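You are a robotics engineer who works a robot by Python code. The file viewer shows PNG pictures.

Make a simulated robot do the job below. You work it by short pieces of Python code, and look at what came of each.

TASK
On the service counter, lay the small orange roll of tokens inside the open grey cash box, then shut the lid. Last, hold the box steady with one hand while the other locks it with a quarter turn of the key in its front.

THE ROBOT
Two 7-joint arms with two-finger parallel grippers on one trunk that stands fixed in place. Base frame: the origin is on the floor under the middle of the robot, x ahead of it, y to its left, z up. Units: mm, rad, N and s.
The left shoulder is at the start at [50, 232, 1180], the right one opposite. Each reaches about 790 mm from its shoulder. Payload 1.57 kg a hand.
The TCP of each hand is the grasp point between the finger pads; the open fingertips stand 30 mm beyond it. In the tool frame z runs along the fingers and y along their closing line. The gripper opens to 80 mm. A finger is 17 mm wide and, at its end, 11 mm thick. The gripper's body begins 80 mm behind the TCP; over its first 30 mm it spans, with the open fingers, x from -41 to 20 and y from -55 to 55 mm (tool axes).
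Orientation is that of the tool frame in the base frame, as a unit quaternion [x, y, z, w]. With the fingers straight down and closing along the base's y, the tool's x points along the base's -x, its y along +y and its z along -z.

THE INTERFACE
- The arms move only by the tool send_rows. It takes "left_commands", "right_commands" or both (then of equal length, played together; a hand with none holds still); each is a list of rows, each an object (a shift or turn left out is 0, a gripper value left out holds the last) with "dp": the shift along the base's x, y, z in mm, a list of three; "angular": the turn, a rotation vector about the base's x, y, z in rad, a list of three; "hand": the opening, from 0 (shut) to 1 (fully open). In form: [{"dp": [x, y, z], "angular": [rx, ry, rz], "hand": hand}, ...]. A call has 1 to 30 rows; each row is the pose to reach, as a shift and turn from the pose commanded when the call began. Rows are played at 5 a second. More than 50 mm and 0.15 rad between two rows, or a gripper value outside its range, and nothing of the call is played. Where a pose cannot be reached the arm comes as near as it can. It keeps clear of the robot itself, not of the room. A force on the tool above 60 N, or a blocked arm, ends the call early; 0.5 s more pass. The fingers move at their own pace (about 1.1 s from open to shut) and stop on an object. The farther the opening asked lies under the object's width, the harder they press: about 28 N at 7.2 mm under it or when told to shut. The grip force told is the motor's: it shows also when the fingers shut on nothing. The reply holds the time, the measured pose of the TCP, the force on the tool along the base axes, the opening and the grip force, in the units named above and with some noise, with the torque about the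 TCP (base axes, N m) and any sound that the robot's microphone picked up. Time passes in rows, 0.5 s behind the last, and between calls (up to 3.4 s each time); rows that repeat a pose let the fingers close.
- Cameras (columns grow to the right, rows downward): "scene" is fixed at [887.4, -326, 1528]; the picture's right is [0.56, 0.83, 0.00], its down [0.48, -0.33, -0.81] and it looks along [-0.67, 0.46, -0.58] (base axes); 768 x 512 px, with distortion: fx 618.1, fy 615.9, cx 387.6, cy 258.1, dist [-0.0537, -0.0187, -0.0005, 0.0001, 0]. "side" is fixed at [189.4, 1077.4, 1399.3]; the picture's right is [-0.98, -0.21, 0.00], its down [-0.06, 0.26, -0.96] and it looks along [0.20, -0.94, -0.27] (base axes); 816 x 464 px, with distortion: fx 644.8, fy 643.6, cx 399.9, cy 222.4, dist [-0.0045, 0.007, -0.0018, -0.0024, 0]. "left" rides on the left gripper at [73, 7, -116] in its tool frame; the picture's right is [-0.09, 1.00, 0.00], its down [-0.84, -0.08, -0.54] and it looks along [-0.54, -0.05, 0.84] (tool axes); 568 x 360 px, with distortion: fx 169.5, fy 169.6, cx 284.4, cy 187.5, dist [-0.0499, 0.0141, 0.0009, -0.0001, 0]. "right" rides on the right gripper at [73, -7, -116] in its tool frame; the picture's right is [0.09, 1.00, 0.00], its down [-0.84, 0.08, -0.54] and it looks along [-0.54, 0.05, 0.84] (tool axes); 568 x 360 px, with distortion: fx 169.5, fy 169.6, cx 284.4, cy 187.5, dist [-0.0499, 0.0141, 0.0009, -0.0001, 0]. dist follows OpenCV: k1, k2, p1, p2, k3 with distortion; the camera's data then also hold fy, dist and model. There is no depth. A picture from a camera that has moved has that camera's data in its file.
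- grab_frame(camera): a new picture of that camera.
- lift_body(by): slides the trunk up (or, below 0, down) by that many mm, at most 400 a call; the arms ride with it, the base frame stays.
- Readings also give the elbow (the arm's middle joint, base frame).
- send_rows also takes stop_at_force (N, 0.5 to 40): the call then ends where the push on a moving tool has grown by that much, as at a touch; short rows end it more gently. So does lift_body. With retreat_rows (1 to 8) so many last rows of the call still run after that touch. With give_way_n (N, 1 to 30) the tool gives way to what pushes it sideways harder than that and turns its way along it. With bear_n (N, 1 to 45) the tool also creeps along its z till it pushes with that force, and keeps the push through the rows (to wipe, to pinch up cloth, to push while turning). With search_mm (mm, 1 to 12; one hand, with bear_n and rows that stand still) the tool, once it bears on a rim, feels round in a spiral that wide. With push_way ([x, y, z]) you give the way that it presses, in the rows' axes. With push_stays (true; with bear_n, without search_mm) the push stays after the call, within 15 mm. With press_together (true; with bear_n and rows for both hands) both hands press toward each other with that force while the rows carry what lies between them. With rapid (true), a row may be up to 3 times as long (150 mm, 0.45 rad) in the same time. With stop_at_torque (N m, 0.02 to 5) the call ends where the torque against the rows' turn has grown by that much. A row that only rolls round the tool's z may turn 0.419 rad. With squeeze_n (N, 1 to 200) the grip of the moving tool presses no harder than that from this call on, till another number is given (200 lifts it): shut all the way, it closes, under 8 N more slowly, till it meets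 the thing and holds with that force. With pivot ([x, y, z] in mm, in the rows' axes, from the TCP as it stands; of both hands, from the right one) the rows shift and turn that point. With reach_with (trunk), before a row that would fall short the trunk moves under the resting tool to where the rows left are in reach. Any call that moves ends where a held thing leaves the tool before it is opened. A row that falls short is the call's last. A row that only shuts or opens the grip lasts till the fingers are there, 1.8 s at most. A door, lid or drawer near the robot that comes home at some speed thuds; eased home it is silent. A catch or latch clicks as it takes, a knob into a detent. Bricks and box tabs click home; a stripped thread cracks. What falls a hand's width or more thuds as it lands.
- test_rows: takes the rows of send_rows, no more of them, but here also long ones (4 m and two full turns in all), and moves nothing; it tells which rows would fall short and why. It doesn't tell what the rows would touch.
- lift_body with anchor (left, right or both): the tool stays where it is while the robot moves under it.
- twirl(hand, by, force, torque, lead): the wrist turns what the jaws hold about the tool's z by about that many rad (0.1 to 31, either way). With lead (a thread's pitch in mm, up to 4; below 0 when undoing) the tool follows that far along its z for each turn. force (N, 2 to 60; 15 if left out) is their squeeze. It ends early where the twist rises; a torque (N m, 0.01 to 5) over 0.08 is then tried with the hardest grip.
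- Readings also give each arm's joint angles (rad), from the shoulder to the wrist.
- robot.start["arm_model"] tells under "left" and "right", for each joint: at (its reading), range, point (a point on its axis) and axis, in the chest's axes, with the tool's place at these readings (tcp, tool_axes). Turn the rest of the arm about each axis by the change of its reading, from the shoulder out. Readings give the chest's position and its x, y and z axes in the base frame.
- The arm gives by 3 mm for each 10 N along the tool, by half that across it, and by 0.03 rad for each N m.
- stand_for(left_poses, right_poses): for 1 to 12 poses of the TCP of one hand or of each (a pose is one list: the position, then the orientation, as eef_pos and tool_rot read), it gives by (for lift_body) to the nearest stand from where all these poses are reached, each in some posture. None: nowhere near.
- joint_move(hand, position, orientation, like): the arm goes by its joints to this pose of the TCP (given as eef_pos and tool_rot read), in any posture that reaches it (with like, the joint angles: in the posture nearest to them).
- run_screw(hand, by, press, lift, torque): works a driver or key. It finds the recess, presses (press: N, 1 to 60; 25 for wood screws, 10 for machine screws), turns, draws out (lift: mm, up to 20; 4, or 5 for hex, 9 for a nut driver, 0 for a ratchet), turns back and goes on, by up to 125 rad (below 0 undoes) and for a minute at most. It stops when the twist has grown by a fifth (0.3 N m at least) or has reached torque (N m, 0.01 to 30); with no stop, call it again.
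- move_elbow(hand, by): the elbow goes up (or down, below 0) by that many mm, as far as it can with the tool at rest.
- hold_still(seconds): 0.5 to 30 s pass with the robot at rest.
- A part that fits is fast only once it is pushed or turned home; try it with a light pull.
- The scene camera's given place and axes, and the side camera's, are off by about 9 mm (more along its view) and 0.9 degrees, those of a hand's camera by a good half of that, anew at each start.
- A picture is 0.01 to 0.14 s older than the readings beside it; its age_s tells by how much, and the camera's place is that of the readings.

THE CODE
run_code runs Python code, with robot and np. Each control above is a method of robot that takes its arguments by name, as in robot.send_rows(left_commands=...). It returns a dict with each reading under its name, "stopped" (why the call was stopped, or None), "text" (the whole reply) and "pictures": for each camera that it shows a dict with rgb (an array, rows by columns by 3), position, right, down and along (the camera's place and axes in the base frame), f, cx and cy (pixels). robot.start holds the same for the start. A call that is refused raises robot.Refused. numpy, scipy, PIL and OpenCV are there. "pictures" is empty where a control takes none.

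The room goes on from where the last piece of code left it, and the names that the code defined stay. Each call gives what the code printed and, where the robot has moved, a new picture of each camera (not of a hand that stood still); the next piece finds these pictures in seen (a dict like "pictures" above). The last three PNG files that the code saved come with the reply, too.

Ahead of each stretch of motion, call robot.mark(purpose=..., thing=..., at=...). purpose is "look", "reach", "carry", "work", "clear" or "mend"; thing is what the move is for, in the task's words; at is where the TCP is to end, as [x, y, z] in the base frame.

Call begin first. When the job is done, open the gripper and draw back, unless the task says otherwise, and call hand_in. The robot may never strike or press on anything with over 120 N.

Request:
begin()

```text
The code runs in /workdir/runs/start0.
time: 0.0
left_eef_pos: [311.6, 154.9, 1280.4]
left_tool_rot: [0.0, 1.0, 0.0, 0.0]
left_wrist_force: [0.0, 0.3, -0.1]
left_torque: [0.01, 0.02, 0.0]
left_finger_gap: 80.2
left_grasp_force: 0.1
left_joint angles: [2.347, 0.639, -1.449, 1.698, 2.33, -2.011, 1.279]
left_elbow: [228.6, 393.1, 1356.4]
right_eef_pos: [310.7, -155.2, 1268.2]
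right_tool_rot: [-0.001, 1.0, 0.001, 0.0]
right_wrist_force: [0.3, 0.1, -0.7]
right_torque: [0.01, 0.0, 0.02]
right_finger_gap: 80.0
right_grasp_force: 0.1
right_joint angles: [2.29, 0.654, -1.398, 1.745, -0.838, 2.011, -1.826]
right_elbow: [233.8, -396.7, 1345.2]
trunk travel left (down, up): [-349.0, 94.0]
chest position: [0.5, 0.6, 1180.7]
chest axes: [[1.0, 0.0, 0.0], [0.0, 1.0, 0.0], [0.0, 0.0, 1.0]]
at 0 s; pictures: scene, right, left, side
```

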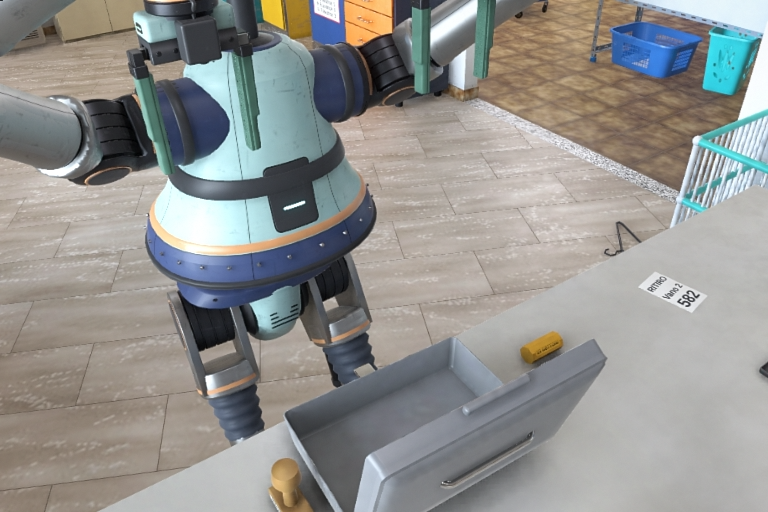

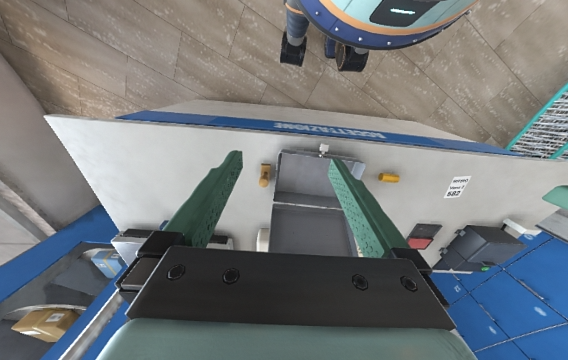

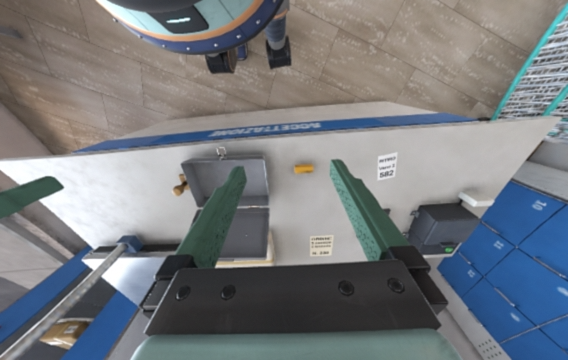

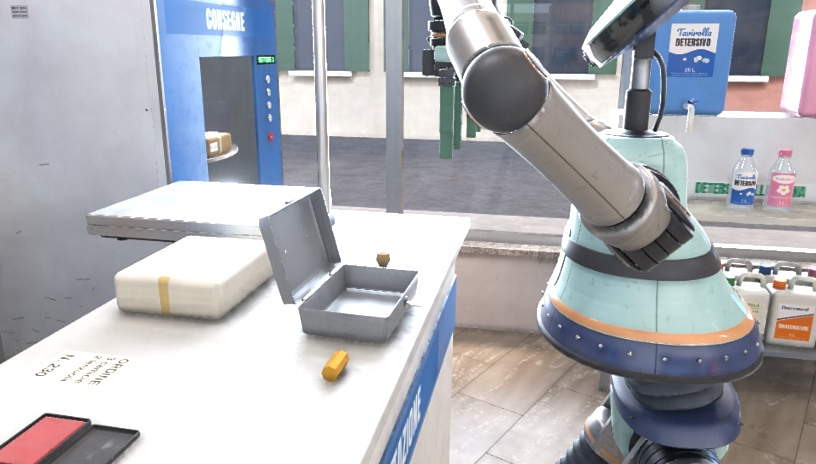

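```python
import cv2, json
from PIL import Image
S=robot.start
print(S.keys())
P=S['pictures']
for k,v in P.items():
    print(k,{a:(b if a!='rgb' else b.shape) for a,b in v.items()})
print(S['arm_model'])
def crop(pic,box,scale,name):
    im=Image.fromarray(pic['rgb'].astype(np.uint8)).crop(box)
    im=im.resize((int(im.width*scale),int(im.height*scale)),Image.BICUBIC)
    im.save(name)
crop(P['scene'],(250,300,630,512),3,'a.png')
crop(P['side'],(240,170,450,400),4.5,'b.png')
crop(P['right'],(240,125,420,265),6,'c.png')
```

```text
dict_keys(['stopped', 'text', 'time', 'left_eef_pos', 'left_tool_rot', 'left_wrist_force', 'left_torque', 'left_finger_gap', 'left_grasp_force', 'left_joint angles', 'left_elbow', 'right_eef_pos', 'right_tool_rot', 'right_wrist_force', 'right_torque', 'right_finger_gap', 'right_grasp_force', 'right_joint angles', 'right_elbow', 'trunk travel left (down, up)', 'chest position', 'chest axes', 'pictures', 'arm_model'])
scene {'position': array([ 887.4, -326. , 1528. ]), 'right': array([0.5616, 0.8274, 0.    ]), 'down': array([ 0.484 , -0.3285, -0.8111]), 'along': array([-0.671 ,  0.4555, -0.585 ]), 'f': 618.1, 'cx': 387.6, 'cy': 258.1, 'fy': 615.9, 'dist': array([-0.0537, -0.0187, -0.0005,  0.0001,  0.    ]), 'model': 'radial', 'age_s': 0.077, 'rgb': (512, 768, 3)}
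right {'position': array([ 237.3, -161.9, 1382.8]), 'right': array([-0.0914,  0.9958,  0.002 ]), 'down': array([0.8365, 0.0756, 0.5426]), 'along': array([ 0.5403,  0.0512, -0.84  ]), 'f': 169.5, 'cx': 284.4, 'cy': 187.5, 'fy': 169.6, 'dist': array([-0.0499,  0.0141,  0.0009, -0.0001,  0.    ]), 'model': 'radial', 'age_s': 0.094, 'rgb': (360, 568, 3)}
left {'position': array([ 238.5,  161.4, 1395.7]), 'right': array([ 9.150e-02,  9.958e-01, -4.000e-04]), 'down': array([ 0.8368, -0.0766,  0.5421]), 'along': array([ 0.5398, -0.0499, -0.8403]), 'f': 169.5, 'cx': 284.4, 'cy': 187.5, 'fy': 169.6, 'dist': array([-0.0499,  0.0141,  0.0009, -0.0001,  0.    ]), 'model': 'radial', 'age_s': 0.095, 'rgb': (360, 568, 3)}
side {'position': array([ 189.4, 1077.4, 1399.3]), 'right': array([-0.9777, -0.2102,  0.    ]), 'down': array([-0.0557,  0.2591, -0.9642]), 'along': array([ 0.2027, -0.9427, -0.265 ]), 'f': 644.8, 'cx': 399.9, 'cy': 222.4, 'fy': 643.6, 'dist': array([-0.0045,  0.007 , -0.0018, -0.0024,  0.    ]), 'model': 'radial', 'age_s': 0.09, 'rgb': (464, 816, 3)}
{'left': {'at': [2.34817, 0.63827, -1.44827, 1.69873, 2.33019, -2.0101, 1.28002], 'range': [[-1.15192, 2.96706], [-0.40143, 2.56563], [-2.56563, 2.56563], [0.03491, 2.51327], [-2.86234, 2.86234], [-2.00713, 2.00713], [-3.00197, 3.00197]], 'point': [[50.0, 167.7, 0.0], [50.0, 232.1, 0.0], [100.6, 284.7, 49.8], [225.3, 391.6, 175.9], [261.2, 322.4, 227.2], [311.6, 154.4, 309.8], [311.6, 154.4, 254.8]], 'axis': [[0.0, -1.0, 0.0], [-0.7014, 0.0, 0.7128], [-0.5724, -0.5958, -0.5633], [0.7481, -0.0982, -0.6563], [-0.26, 0.8666, -0.426], [-0.9578, -0.2873, 0.0001], [-0.0001, 0.0008, 1.0]], 'slides': [False, False, False, False, False, False, False], 'tcp': [311.6, 154.3, 99.8], 'tool_axes': [[-1.0, -0.0006, -0.0001], [-0.0006,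 1.0, -0.0008], [0.0001, -0.0008, -1.0]]}, 'right': {'at': [2.29022, 0.65397, -1.39714, 1.74463, -0.83723, 2.00992, -1.82596], 'range': [[-1.15192, 2.96706], [-0.40143, 2.56563], [-2.56563, 2.56563], [0.03491, 2.51327], [-2.86234, 2.86234], [-2.00713, 2.00713], [-3.00197, 3.00197]], 'point': [[50.0, -167.7, 0.0], [50.0, -232.1, 0.0], [102.7, -285.8, 46.2], [232.5, -395.6, 164.5], [266.3, -325.1, 215.5], [310.6, -155.5, 298.2], [310.7, -155.4, 243.2]], 'axis': [[0.0, -1.0, 0.0], [0.6589, 0.0, -0.7522], [0.597, -0.6084, 0.5229], [-0.7281, -0.1371, 0.6717], [0.2286, 0.8752, 0.4264], [-0.9675, 0.2529, -0.0003], [0.0006, 0.0013, -1.0]], 'slides': [False, False, False, False, False, False, False], 'tcp': [310.8, -155.2, 88.2], 'tool_axes': [[-1.0, 0.0005, -0.0006], [0.0005, 1.0, 0.0013], [0.0006, 0.0013, -1.0]]}}
at 0 s; pictures: a.png, b.png, c.png
```

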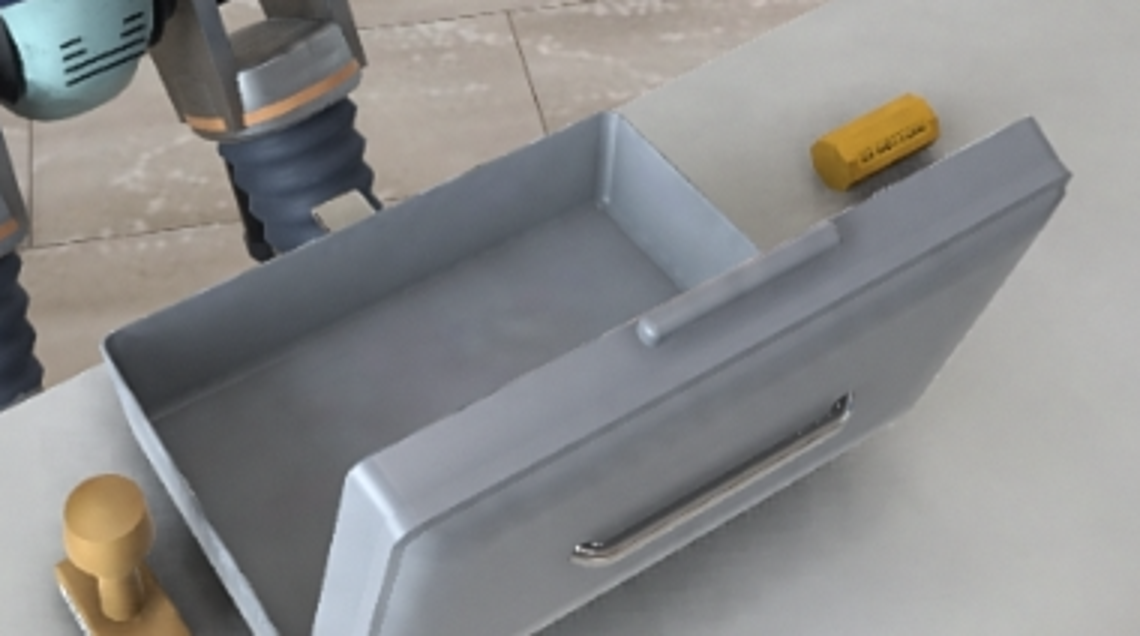

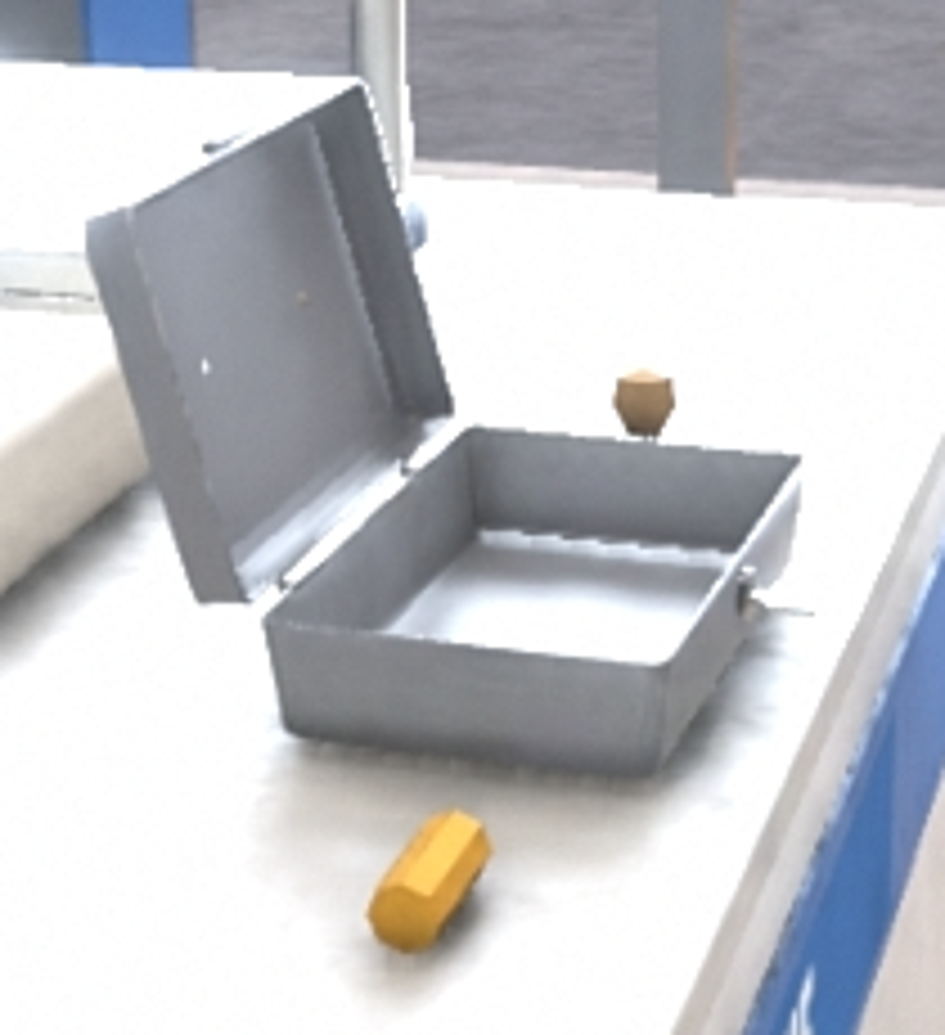

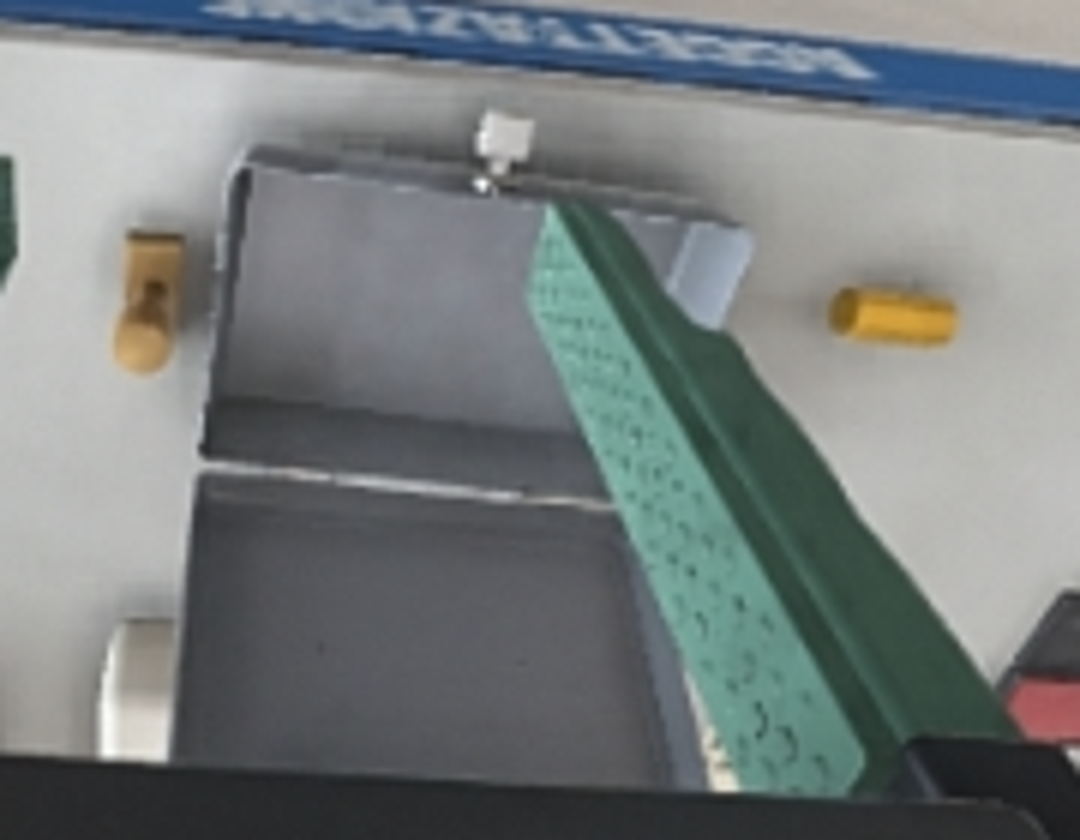

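```python
from scipy.spatial.transform import Rotation as R
from scipy.optimize import least_squares
def K_(c): return np.array([[c['f'],0,c['cx']],[0,c.get('fy',c['f']),c['cy']],[0,0,1.]])
def Rm(c): return np.array([c['right'],c['down'],c['along']],float)
def ray(c,uv):
    x=cv2.undistortPointsIter(np.array([[uv]],float),K_(c),np.array(c['dist'],float),None,None,(3,100,1e-9))[0,0]
    d=Rm(c).T@np.array([x[0],x[1],1]); return np.array(c['position'],float),d/np.linalg.norm(d)
def proj(c,X):
    X=np.atleast_2d(np.array(X,float)); Y=(X-c['position'])@Rm(c).T
    return cv2.projectPoints(Y,np.zeros(3),np.zeros(3),K_(c),np.array(c['dist'],float))[0][:,0]
def tri(obs):
    A=np.zeros((3,3));b=np.zeros(3)
    for c,uv in obs:
        o,d=ray(c,uv);M=np.eye(3)-np.outer(d,d);A+=M;b+=M@o
    X=np.linalg.solve(A,b)
    return X.round(1),[ (proj(c,X)[0]-uv).round(1).tolist() for c,uv in obs]
def onz(c,uv,z):
    o,d=ray(c,uv);return (o+d*(z-o[2])/d[2]).round(1)
crop(P['left'],(160,130,340,280),6,'a.png')
crop(P['scene'],(330,340,410,400),12,'b.png')
crop(P['side'],(380,275,440,325),16,'c.png')
```

```text
at 0 s; pictures: a.png, b.png, c.png
```

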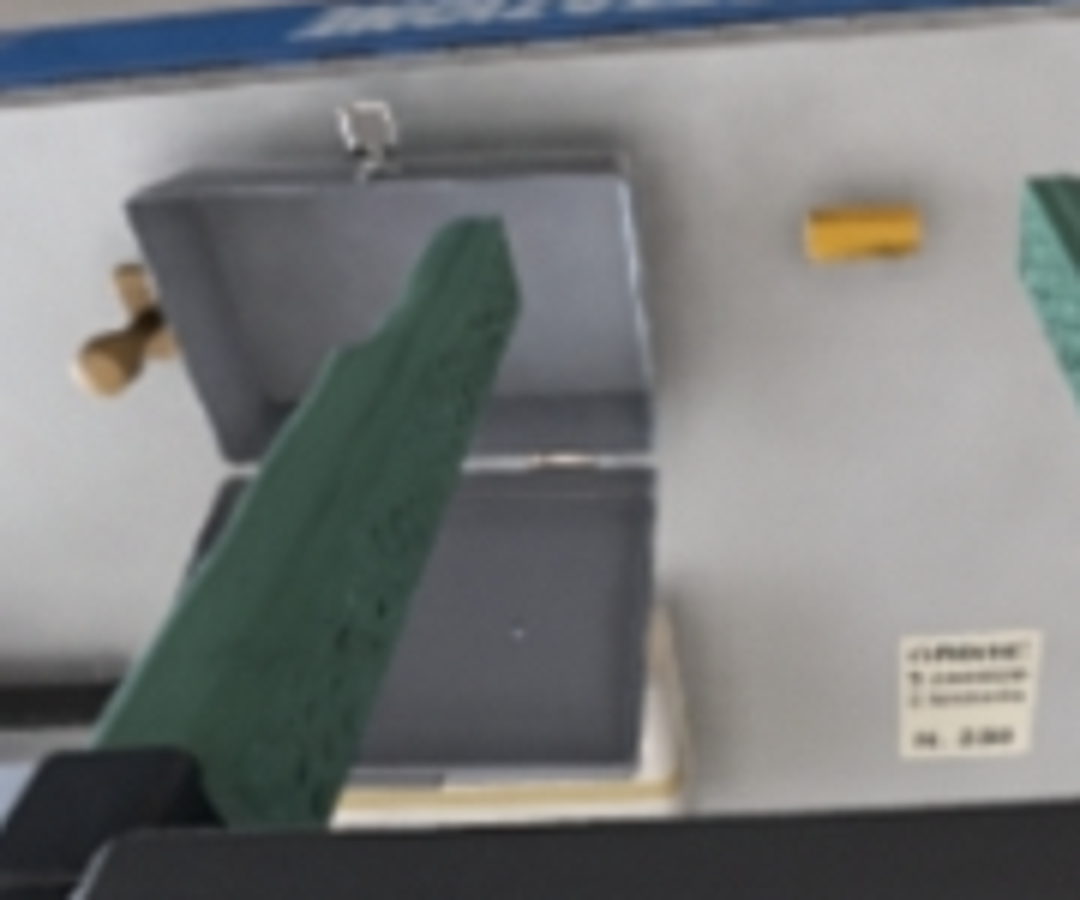

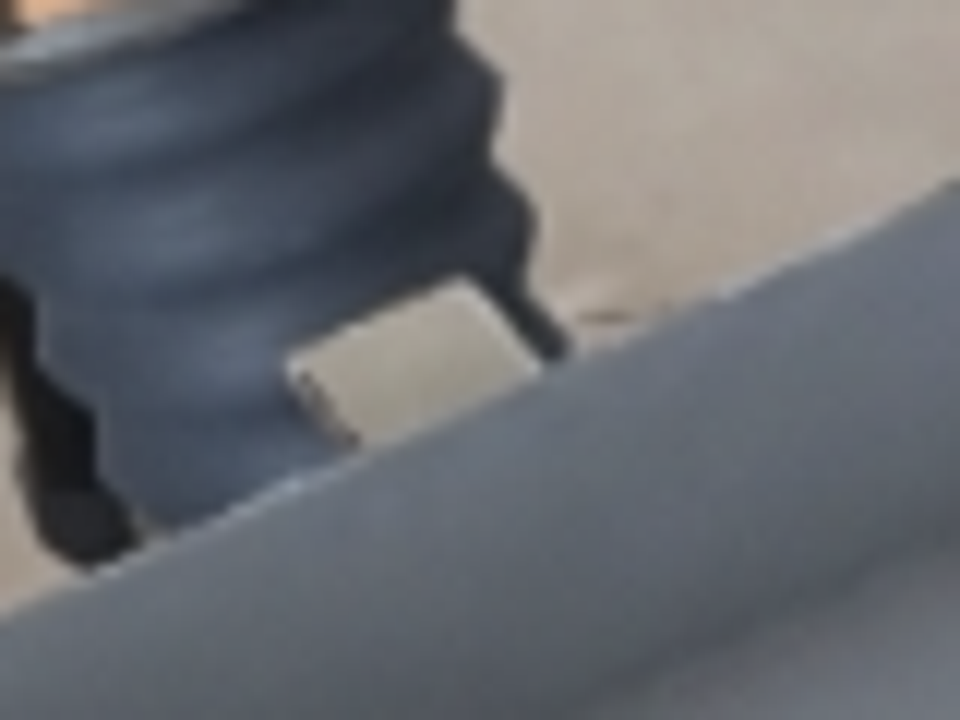

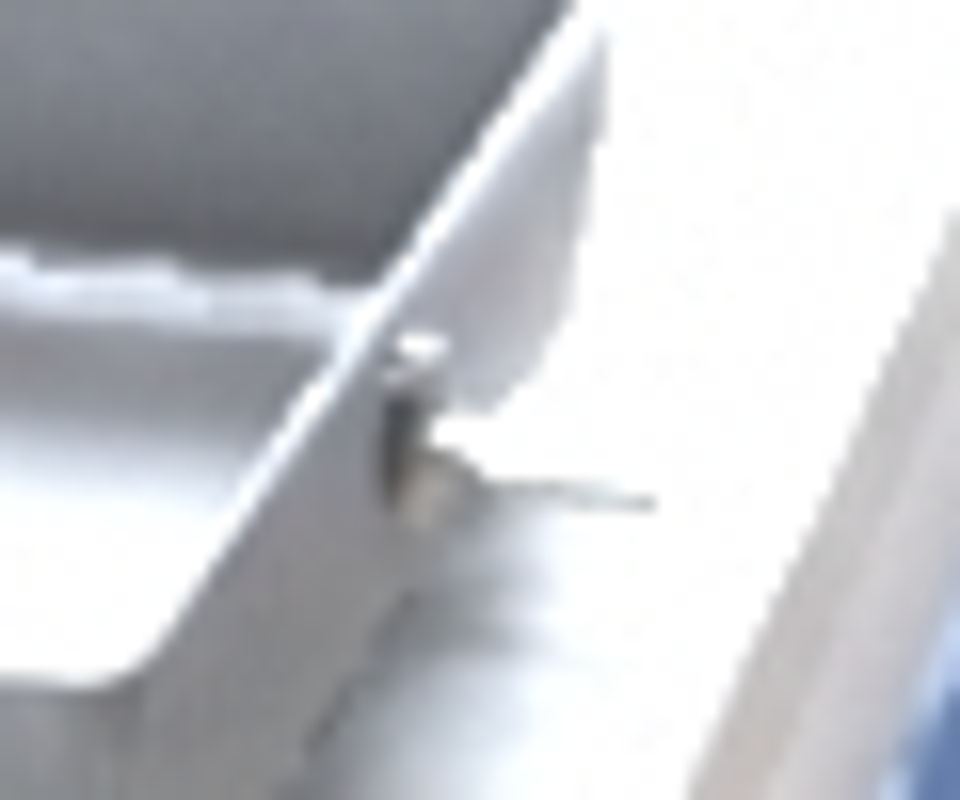

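```python
def cp(o,s): return lambda u,v: np.array([o[0]+u/s-0.5,o[1]+v/s-0.5])
sc=cp((250,300),3); sd=cp((240,170),4.5); rr=cp((240,125),6); ll=cp((160,130),6); sk=cp((330,340),12); dk=cp((380,275),16)
pts={
'FL':{'scene':sc(617,111),'side':sd(665,666),'right':rr(752,232),'left':ll(625,178)},
'FR':{'scene':sc(102,342),'side':sd(801,456),'right':rr(232,165),'left':ll(126,205)},
'BL':{'side':sd(264,622),'left':ll(652,455)},
'BR':{'side':sd(470,427),'right':rr(200,455),'left':ll(225,462)},
'lidL':{'scene':sc(1031,116),'side':sd(130,208),'left':ll(640,770)},
'lidR':{'scene':sc(349,470),'side':sd(362,82)},
'lidLo':{'scene':sc(1071,177),'side':sd(87,222)},
'keyR':{'scene':sk(287,365),'right':rr(484,110),'left':ll(338,105)},
'keyL':{'scene':sk(462,278),'right':rr(536,119),'left':ll(388,100),'side':dk(655,503)},
'roll':{'scene':sc(876,142),'side':sd(430,881),'right':rr(895,316),'left':ll(863,233)},
'stamp':{'scene':sc(108,523),'side':sd(644,402),'right':rr(142,342),'left':ll(105,365)},
}
for k,o in pts.items(): print(k,tri([(P[c],uv) for c,uv in o.items()]))
crop(P['scene'],(620,250,730,330),9,'a.png')
crop(P['right'],(425,160,495,215),14,'b.png')
crop(P['left'],(355,140,425,195),14,'c.png')
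```

```text
FL (array([423.2,  88.9, 949.4]), [[-6.8, 1.0], [0.4, 1.3], [0.9, 3.1], [1.3, -0.6]])
FR (array([ 413.7, -159.4,  947.8]), [[-3.4, 0.4], [2.1, 1.0], [0.9, 3.1], [0.2, -0.6]])
BL (array([590.6,  74. , 949.3]), [[-0.3, -0.3], [-0.0, -0.2]])
BR (array([ 575.3, -169.1,  947.5]), [[1.8, 0.7], [-0.5, 1.4], [0.6, -0.2]])
lidL (array([ 637.1,   78.2, 1118.2]), [[-4.6, 1.0], [-1.2, -0.8], [1.0, 0.1]])
lidR (array([ 626.9, -169.6, 1113.9]), [[0.5, 0.4], [0.2, -0.1]])
lidLo (array([ 656.6,   78.5, 1109.7]), [[-3.6, -1.4], [-2.1, 0.2]])
keyR (array([381.2, -45.9, 927.7]), [[-5.4, 0.7], [0.9, 2.0], [1.2, -0.8]])
keyL (array([383.1, -22. , 929.5]), [[-4.0, 0.6], [0.7, 2.2], [0.9, 0.1], [1.8, 0.8]])
roll (array([480.2, 204. , 912.5]), [[-6.3, 1.0], [0.5, 1.3], [-0.0, 3.0], [1.6, -0.8]])
stamp (array([ 498.7, -198.3,  958.5]), [[-3.7, 1.2], [1.3, -0.5], [0.4, 1.1], [1.6, -0.2]])
at 0 s; pictures: a.png, b.png, c.png
```

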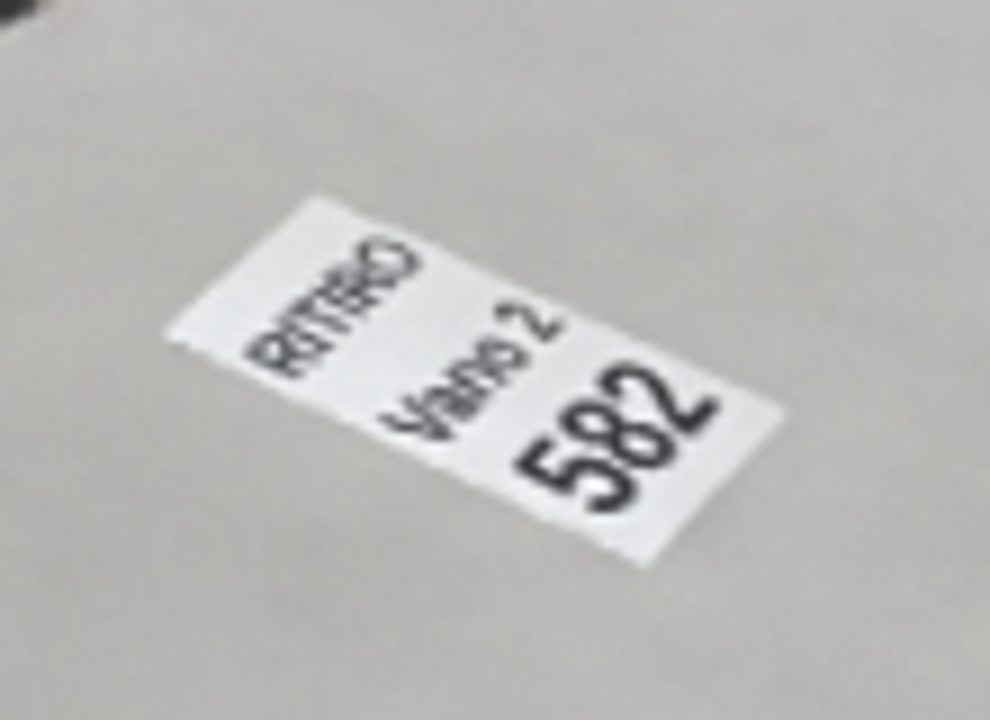

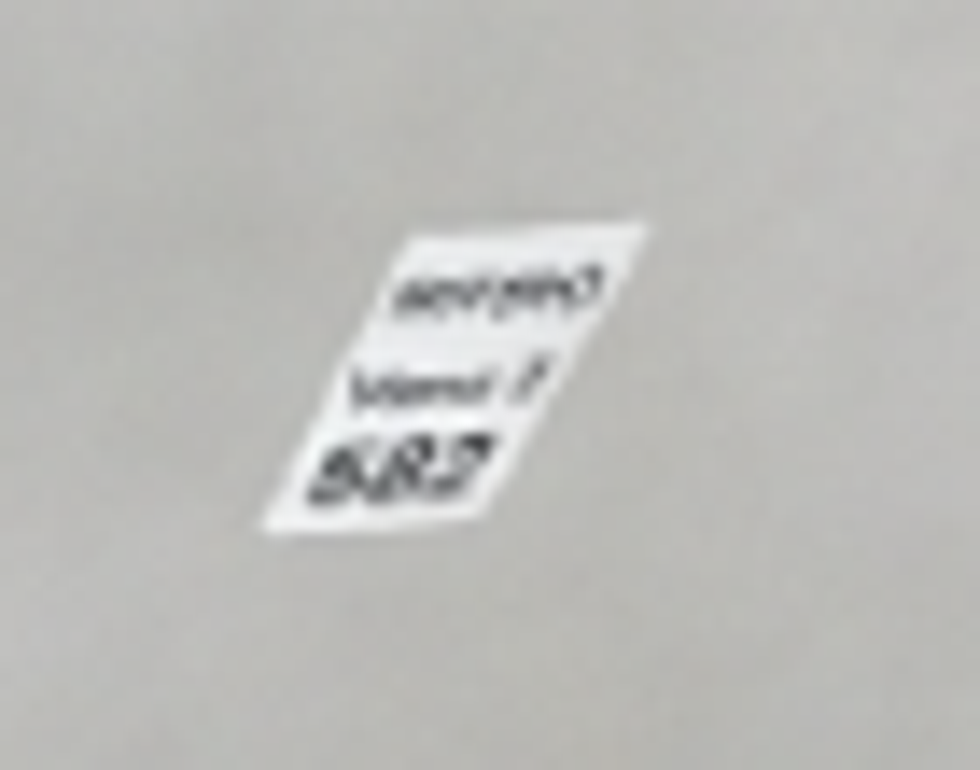

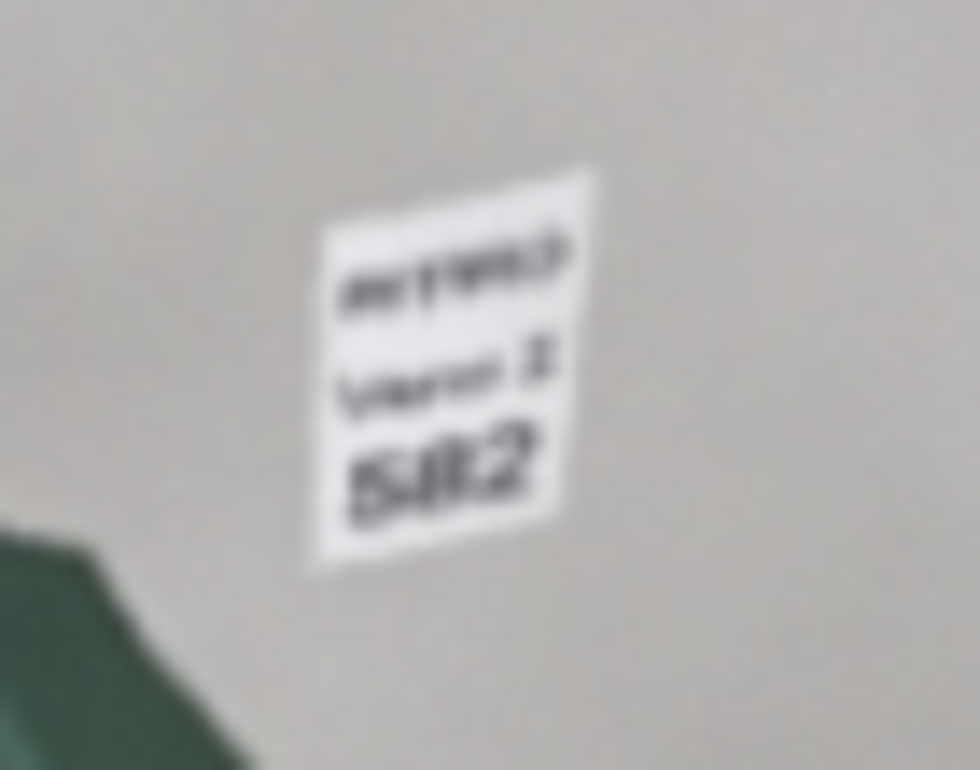

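```python
s2=cp((620,250),9); r2=cp((425,160),14); l2=cp((355,140),14)
pts.update({
't1':{'scene':s2(161,333),'right':r2(408,236),'left':l2(323,226)},
't2':{'scene':s2(316,194),'right':r2(654,220),'left':l2(600,167)},
't3':{'scene':s2(789,410),'right':r2(482,518),'left':l2(561,517)},
't4':{'scene':s2(645,570),'right':r2(256,535),'left':l2(311,573)}})
crop(P['scene'],(110,0,510,200),3,'a.png')
crop(P['side'],(410,50,510,180),8,'b.png')
im=np.vstack([P['right']['rgb'][130:260,160:420],P['left']['rgb'][140:270,160:420]])
Image.fromarray(im).resize((260*4,260*4),Image.BICUBIC).save('c.png')
```

```text
at 0 s; pictures: a.png, b.png, c.png
```

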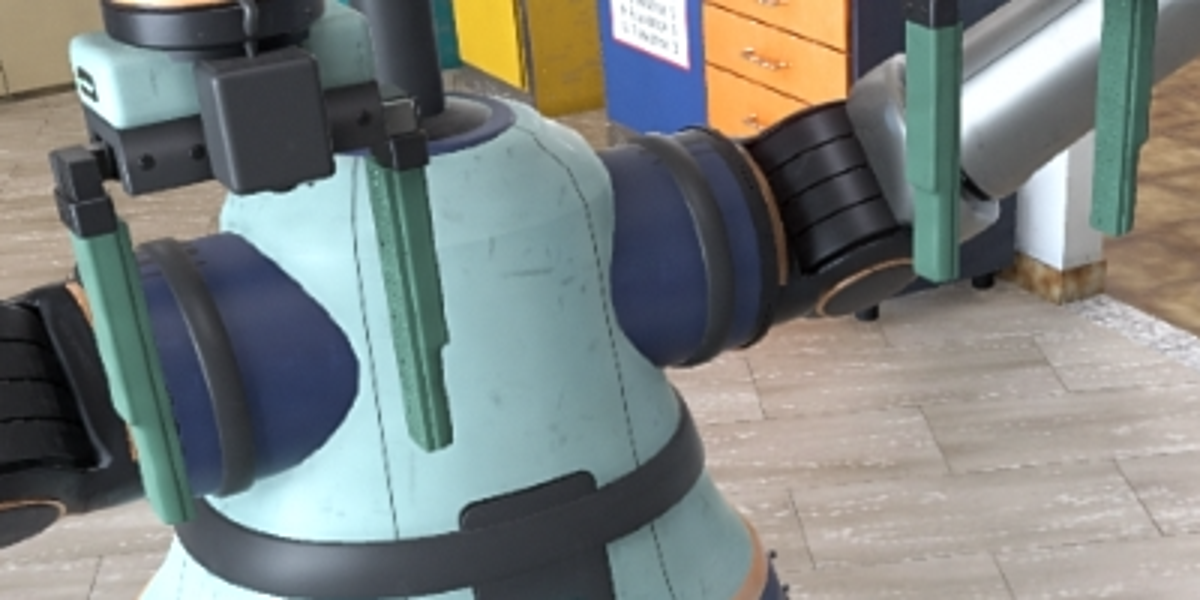

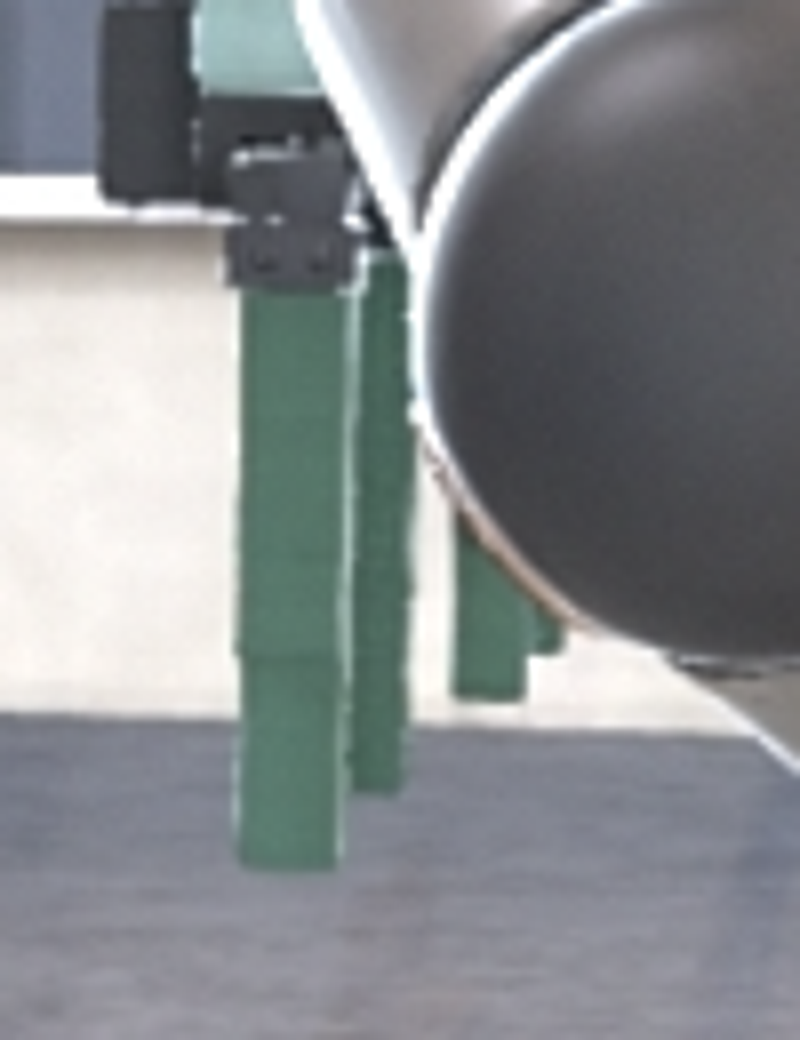

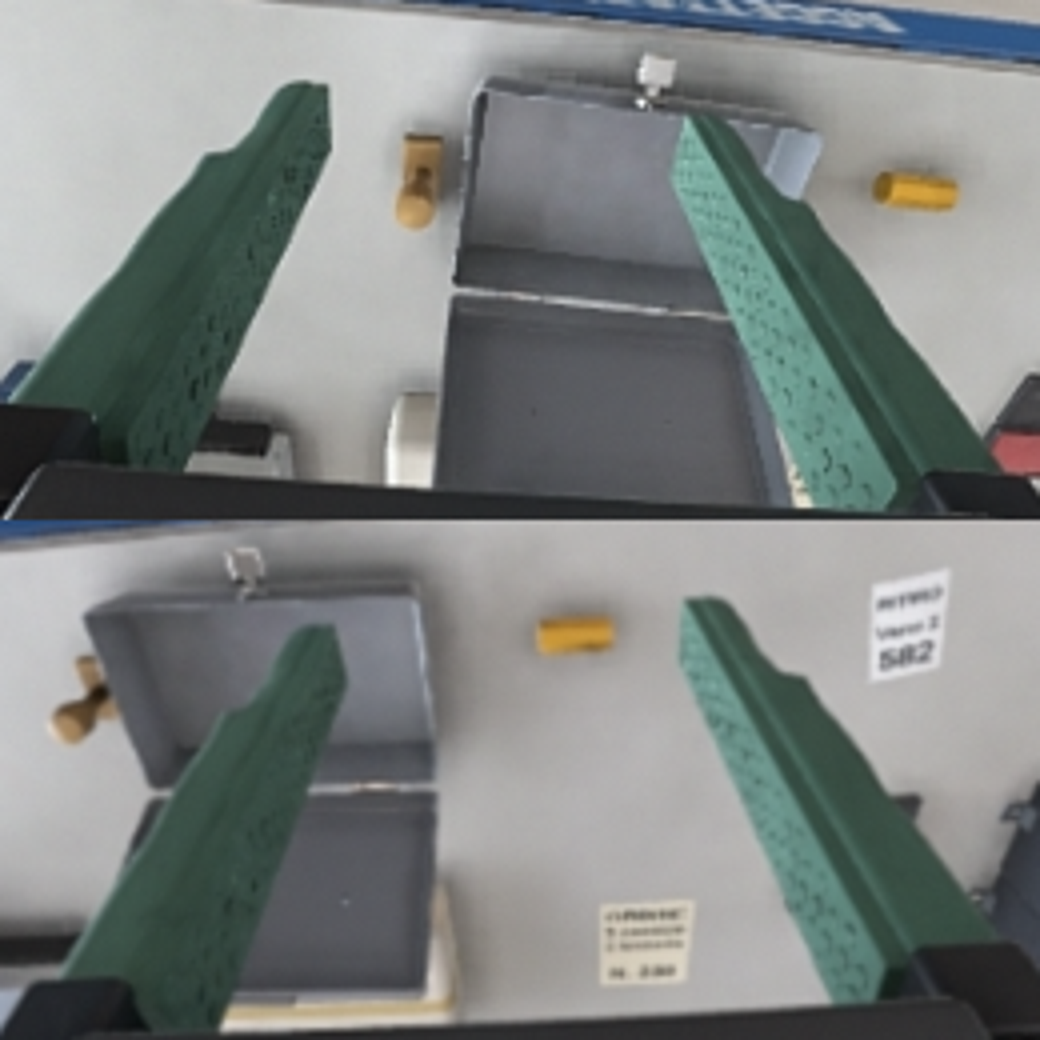

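```python
def pose(r,h): return np.array(r[h+'_eef_pos'],float),R.from_quat(r[h+'_tool_rot'])
def tp(r,h,p):
    a,b=pose(r,h);return a+b.apply(p)
s3=cp((110,0),3); d3=cp((410,50),8); r3=cp((160,130),4); l3=cp((160,10),4)
known=[('scene',P['scene'],tp(S,'right',[0,-45,30]),s3(175,519)),('scene',P['scene'],tp(S,'right',[0,45,30]),s3(432,443)),
('scene',P['scene'],tp(S,'left',[0,-45,30]),s3(937,275)),('scene',P['scene'],tp(S,'left',[0,45,30]),s3(1112,229)),
('side',P['side'],tp(S,'left',[0,48,30]),d3(290,869)),('side',P['side'],tp(S,'right',[0,48,30]),d3(490,700)),
('right',P['right'],tp(S,'right',[0,-40,30]),r3(330,118)),('right',P['right'],tp(S,'right',[0,40,30]),r3(679,148)),
('left',P['left'],tp(S,'left',[0,-40,30]),l3(340,655)),('left',P['left'],tp(S,'left',[0,40,30]),l3(682,631))]
for n,c,X,uv in known: print(n,(proj(c,X)[0]-uv).round(1))
obs=[(k,c,P[c],uv) for k,o in pts.items() for c,uv in o.items()]
names=['scene','side','left','right']
CORR={n:np.zeros(6) for n in names}
def fix(n,c,corr=None):
    x=(corr or CORR)[n]; M=Rm(c); d=dict(c)
    d['position']=np.array(c['position'])+M.T@x[:3]
    M2=R.from_rotvec(x[3:]).as_matrix().T@M
    d['right'],d['down'],d['along']=M2
    return d
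def BA(obs,known,extra=None,verbose=True):
    global CORR
    ks=sorted({o[0] for o in obs})
    X0=[tri([(fix(n,c),uv) for k2,n,c,uv in obs if k2==k])[0] for k in ks]
    x0=np.concatenate([np.concatenate([CORR[n] for n in names]),np.ravel(X0)])
    def f(x):
        corr={n:x[6*i:6*i+6] for i,n in enumerate(names)}
        X=dict(zip(ks,x[24:].reshape(-1,3)))
        r=[]
        for k,n,c,uv in obs: r+=list((proj(fix(n,c,corr),X[k])[0]-uv)/0.6)
        for n,c,Y,uv in known: r+=list((proj(fix(n,c,corr),Y)[0]-uv)/0.8)
        for n in names:
            s=1 if n in('scene','side') else 0.55
            r+=list(corr[n][:3]/(np.array([5,5,8])*s))+list(corr[n][3:]/(0.01*s))
        if extra: r+=list(extra(X))
        return np.array(r)
    o=least_squares(f,x0,loss='soft_l1',x_scale='jac')
    x=o.x;CORR={n:x[6*i:6*i+6] for i,n in enumerate(names)}
    X=dict(zip(ks,x[24:].reshape(-1,3)))
    if verbose:
        for n in names: print(n,CORR[n][:3].round(1),np.degrees(CORR[n][3:]).round(2))
        for k in ks: print(k,X[k].round(1),[(n,(proj(fix(n,c),X[k])[0]-uv).round(1).tolist()) for k2,n,c,uv in obs if k2==k])
        print([(n,(proj(fix(n,c),Y)[0]-uv).round(1).tolist()) for n,c,Y,uv in known])
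    return X
def ex(X):
    z=[X[k][2] for k in('FL','FR','BL','BR')]; t=[X[k][2] for k in('t1','t2','t3','t4')]
    return list((np.array(z)-np.mean(z))/0.7)+list((np.array(t)-np.mean(t))/0.3)+[(X['lidL'][2]-X['lidR'][2])/1.]
X=BA(obs,known,ex)
```

```text
scene [0.4 0.7]
scene [-2.5  3.1]
scene [-3.5  5.4]
scene [-5.4  6.4]
side [ 0.8 -0.8]
side [ 0.2 -0.7]
right [-0.   7.8]
right [-3.9  7. ]
left [-0.9 -0.2]
left [-3.3 -1. ]
scene [ 6.9 -0.7 10. ] [-0.31 -1.02  0.47]
side [-2.7  2.3 -2.5] [ 0.19  0.22 -0.12]
left [-2.1 -0.8  2.7] [-0.02  0.12 -0.33]
right [-1.8  5.6  6.8] [-0.16  0.03  0.33]
BL [588.1  74.3 950.6] [('side', [-0.1, -0.2]), ('left', [0.0, -0.3])]
BR [ 575.9 -168.8  950.7] [('side', [0.2, 0.3]), ('right', [-0.0, 0.2]), ('left', [0.0, 0.3])]
FL [424.4  84.3 950.6] [('scene', [-1.6, -0.1]), ('side', [-0.8, 0.2]), ('right', [0.9, 0.3]), ('left', [0.1, 0.1])]
FR [ 415.1 -162.   950.8] [('scene', [0.2, 0.1]), ('side', [0.4, 0.3]), ('right', [0.2, 0.9]), ('left', [-1.1, -0.2])]
keyL [384.6 -26.1 931.2] [('scene', [0.2, 0.2]), ('right', [0.2, -0.6]), ('left', [-0.3, 0.5]), ('side', [0.2, -0.1])]
keyR [384.2 -49.2 930.9] [('scene', [-0.3, 0.1]), ('right', [0.6, -0.0]), ('left', [0.2, 0.2])]
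lidL [ 635.2   74.9 1116.7] [('scene', [0.0, -0.0]), ('side', [-0.1, 0.2]), ('left', [-0.3, -0.2])]
lidLo [ 656.2   71.1 1109.2] [('scene', [-0.3, -0.1]), ('side', [-0.8, 0.1])]
lidR [ 625.3 -171.9 1116.3] [('scene', [0.1, 0.0]), ('side', [0.3, -0.4])]
roll [481.  198.2 912.7] [('scene', [0.1, 0.1]), ('side', [0.2, -0.1]), ('right', [-0.1, 0.2]), ('left', [0.3, -0.2])]
stamp [ 498.6 -199.3  961.9] [('scene', [0.1, 0.2]), ('side', [0.2, -1.1]), ('right', [0.1, -0.7]), ('left', [0.3, 0.1])]
t1 [462.8 431.8 901.6] [('scene', [-0.2, 0.1]), ('right', [0.1, -0.0]), ('left', [0.2, 0.3])]
t2 [452.6 489.9 901.6] [('scene', [0.1, -0.2]), ('right', [0.0, -0.2]), ('left', [-0.2, 0.1])]
t3 [541.  505.5 901.6] [('scene', [0.0, 0.0]), ('right', [-0.3, 0.0]), ('left', [0.2, -0.2])]
t4 [551.9 447.3 901.6] [('scene', [-0.0, -0.0]), ('right', [-0.3, 0.2]), ('left', [0.2, -0.2])]
[('scene', [1.2, -1.0]), ('scene', [-0.7, 0.2]), ('scene', [0.8, -0.2]), ('scene', [0.0, -0.0]), ('side', [0.3, 0.1]), ('side', [-0.8, 0.6]), ('right', [-0.2, 0.5]), ('right', [-0.5, -0.4]), ('left', [0.3, 0.1]), ('left', [-0.6, -0.3])]
at 0 s; pictures: none, as the robot has not moved
```

```python
C={n:fix(n,P[n]) for n in names}
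print('edge',[onz(C['scene'],uv,901) for uv in [(100,510),(283,422),(460,335),(700,211)]])
print('edge',[onz(C['left'],uv,901) for uv in [ll(0,108),ll(1000,22)]])
print('roll ends',tri([(C['scene'],sc(828,166)),(C['left'],ll(808,236)),(C['right'],rr(843,313))]),tri([(C['side'],sd(403,918)),(C['left'],ll(920,230))]))
print('lip',tri([(C['scene'],sc(830,231)),(C['side'],sd(207,148)),(C['left'],ll(440,781))]))
print('box bottom', onz(C['side'],sd(660,775),901), onz(C['side'],sd(287,730),901))
def ori(z,x):
    z=np.array(z,float);z/=np.linalg.norm(z);x=np.array(x,float);x-=z*(x@z);x/=np.linalg.norm(x)
    return R.from_matrix(np.array([x,np.cross(z,x),z]).T)
def pl(p,r): return [float(v) for v in list(p)+list(r.as_quat())]
yaw=np.radians(-2.3); U=np.array([np.cos(yaw),np.sin(yaw),0]); V=np.array([-U[1],U[0],0]); W=np.array([0,0,1.])
kc=np.array([395,-38,931.])
for h in('left','right'):
  for sx in (1,-1):
    for a in (0,15,30,45):
      s=1 if h=='left' else -1
      z=U*np.cos(np.radians(a))-s*V*np.sin(np.radians(a))
      r0=ori(z,sx*V); out=[]
      for turn in (0,90,-90):
        ps=[]
        for t in np.unique(np.linspace(0,turn,3)):
            r=R.from_rotvec(U*np.radians(t))*r0
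            ps.append(pl(kc-r.apply([0,0,20]),r))
        o=robot.stand_for(**{h+'_poses':ps})
        out.append(o.get('by'))
      print(h,sx,a,out)
print(o)
```

```text
edge [array([ 384.5, -383.3,  901. ]), array([ 386.1, -155.3,  901. ]), array([387.7, 128.5, 901. ]), array([383.1, 721.1, 901. ])]
edge [array([ 377.2, -238.5,  901. ]), array([380. , 267.1, 901. ])]
roll ends (array([480.4, 168.2, 913.8]), [[0.2, 0.1], [-0.1, 0.0], [0.0, -0.1]]) (array([481.9, 227.1, 913.3]), [[-0.0, -0.0], [0.0, 0.0]])
lip (array([ 637.2,  -14.4, 1119.3]), [[-0.3, 1.1], [1.0, 0.3], [0.4, 0.7]])
box bottom [427.3  75.3 901. ] [583.  67. 901.]
left 1 0 [-200.0, -200.0, -300.0]
left 1 15 [-200.0, -200.0, -200.0]
left 1 30 [0.0, 0.0, 0.0]
left 1 45 [0.0, 0.0, -100.0]
left -1 0 [-200.0, None, -200.0]
left -1 15 [-200.0, -200.0, -200.0]
left -1 30 [-100.0, -100.0, -100.0]
left -1 45 [0.0, 0.0, -100.0]
right 1 0 [-200.0, -200.0, -200.0]
right 1 15 [None, None, None]
right 1 30 [None, None, None]
right 1 45 [0.0, -100.0, 0.0]
right -1 0 [-200.0, -200.0, -200.0]
right -1 15 [None, None, None]
right -1 30 [None, None, None]
right -1 45 [0.0, -100.0, 0.0]
{'stopped': None, 'text': 'by: 0.0', 'by': 0.0, 'pictures': {}}
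at 0 s; pictures: scene, side
```

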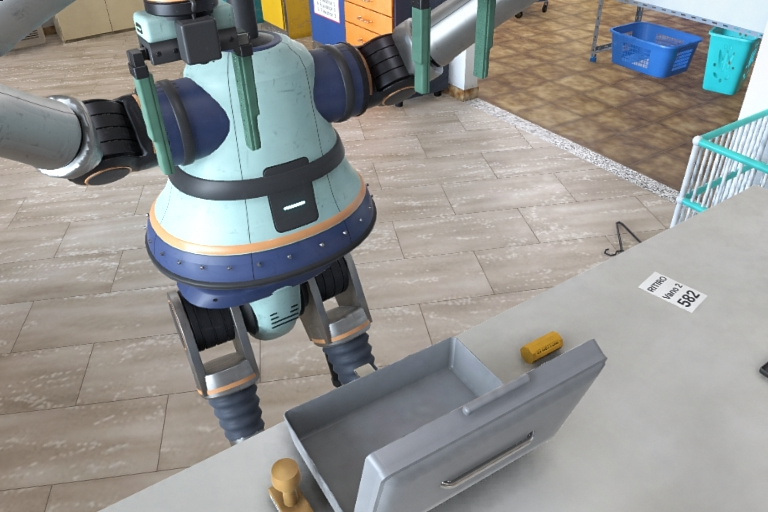

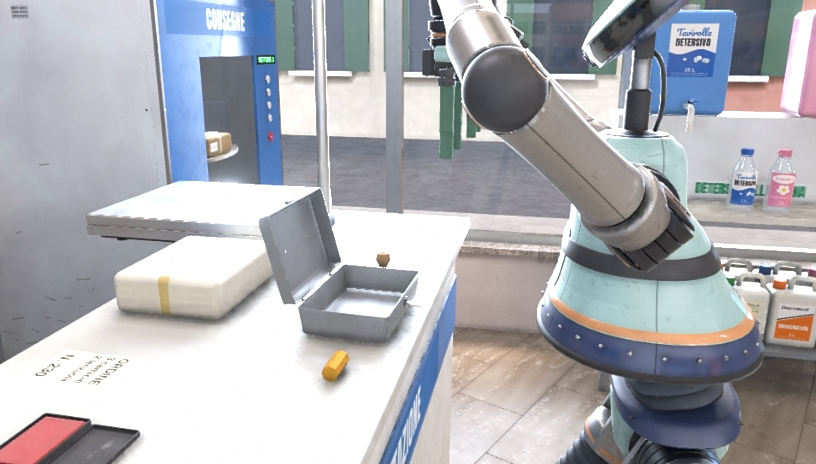

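```python
from scipy.spatial.transform import Slerp
CMD={h:pose(S,h) for h in('left','right')}
def rows_of(h,ps):
    p0,r0=CMD[h];out=[]
    for q in ps:
        d={'dp':[float(v) for v in np.array(q[0])-p0],'angular':[float(v) for v in (q[1]*r0.inv()).as_rotvec()]}
        if len(q)>2 and q[2] is not None: d['hand']=float(np.clip(q[2],0,1))
        out.append(d)
    return out
def oL(phi,a):
    phi,a=np.radians([phi,a]); z0=U*np.cos(phi)-W*np.sin(phi)
    return ori(z0*np.cos(a)-V*np.sin(a),z0*np.sin(a)+V*np.cos(a))
down=oL(90,0)
base=[([481,198,1020],down),([481,198,935],down),([481,190,1020],down),([495,0,1020],down),([495,0,938],down),([500,0,1100],down)]
for a1,ph in((0,55),(20,62),(30,68)):
  for a,turn in ((25,90),(30,90),(30,-90),(35,90),(35,-90),(40,90),(40,-90)):
    ps=base+[([560,0,1180],oL(ph,a1)),([625,-10,1125],oL(ph,a1)),([520,-5,1140],oL(60,a1)),([430,-5,1080],oL(50,a1)),([410,-5,990],oL(40,a1))]
    r0=oL(0,a); p=kc-r0.apply([0,0,22])
    ps+=[(p+[-10,35,15],oL(10,a)),(p+[0,30,0],r0),(p,r0)]
    for t in (1/3,2/3,1):
        r=R.from_rotvec(U*np.radians(t*turn))*r0; ps.append((kc-r.apply([0,0,22]),r))
    print(a1,ph,a,turn,robot.test_rows(left_commands=rows_of('left',ps))['text'])
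```

```text
0 55 25 90 left hand would fall short: row 12, 13, 14, 15, 16, 17 (row 12: the arm would meet the robot's body; short by 21.0 mm and 0.227 rad; the last pose is in reach with the trunk moved by -50.0 mm; with reach_with the robot looks for a place from which the rows are in reach)
0 55 30 90 left hand would fall short: row 12, 17 (row 12: the arm would meet the robot's body; short by 4.0 mm and 0.052 rad; another posture of the arm reaches the last pose; with reach_with the robot looks for a place from which the rows are in reach)
0 55 30 -90 left hand would fall short: row 12 (row 12: the arm would meet the robot's body; short by 4.0 mm and 0.052 rad; another posture of the arm reaches the last pose; with reach_with the robot looks for a place from which the rows are in reach)
0 55 35 90 left hand would fall short: row 17 (row 17: the arm would meet the robot's body; short by 2.0 mm and 1.065 rad; another posture of the arm reaches the last pose; with reach_with the robot looks for a place from which the rows are in reach)
0 55 35 -90 every row is in reach
0 55 40 90 left hand would fall short: row 17 (row 17: the arm would meet the robot's body; short by 2.0 mm and 1.012 rad; another posture of the arm reaches the last pose; with reach_with the robot looks for a place from which the rows are in reach)
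0 55 40 -90 every row is in reach
20 62 25 90 left hand would fall short: row 12, 13, 14, 15, 16, 17 (row 12: the arm would meet the robot's body; short by 13.0 mm and 0.105 rad; the last pose is in reach with the trunk moved by -50.0 mm; with reach_with the robot looks for a place from which the rows are in reach)
20 62 30 90 left hand would fall short: row 17 (row 17: the arm would meet the robot's body; short by 1.0 mm and 1.082 rad; another posture of the arm reaches the last pose; with reach_with the robot looks for a place from which the rows are in reach)
20 62 30 -90 every row is in reach
20 62 35 90 left hand would fall short: row 17 (row 17: the arm would meet the robot's body; short by 2.0 mm and 1.047 rad; another posture of the arm reaches the last pose; with reach_with the robot looks for a place from which the rows are in reach)
20 62 35 -90 every row is in reach
20 62 40 90 left hand would fall short: row 17 (row 17: the arm would meet the robot's body; short by 2.0 mm and 1.012 rad; another posture of the arm reaches the last pose; with reach_with the robot looks for a place from which the rows are in reach)
20 62 40 -90 every row is in reach
30 68 25 90 left hand would fall short: row 12, 13, 14, 15, 16, 17 (row 12: the arm would meet the robot's body; short by 10.0 mm and 0.087 rad; the last pose is in reach with the trunk moved by -50.0 mm; with reach_with the robot looks for a place from which the rows are in reach)
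30 68 30 90 left hand would fall short: row 17 (row 17: the arm would meet the robot's body; short by 1.0 mm and 1.082 rad; another posture of the arm reaches the last pose; with reach_with the robot looks for a place from which the rows are in reach)
30 68 30 -90 every row is in reach
30 68 35 90 left hand would fall short: row 17 (row 17: the arm would meet the robot's body; short by 2.0 mm and 1.047 rad; another posture of the arm reaches the last pose; with reach_with the robot looks for a place from which the rows are in reach)
30 68 35 -90 every row is in reach
30 68 40 90 left hand would fall short: row 17 (row 17: the arm would meet the robot's body; short by 2.0 mm and 1.012 rad; another posture of the arm reaches the last pose; with reach_with the robot looks for a place from which the rows are in reach)
30 68 40 -90 every row is in reach
at 0 s; pictures: scene, side
```

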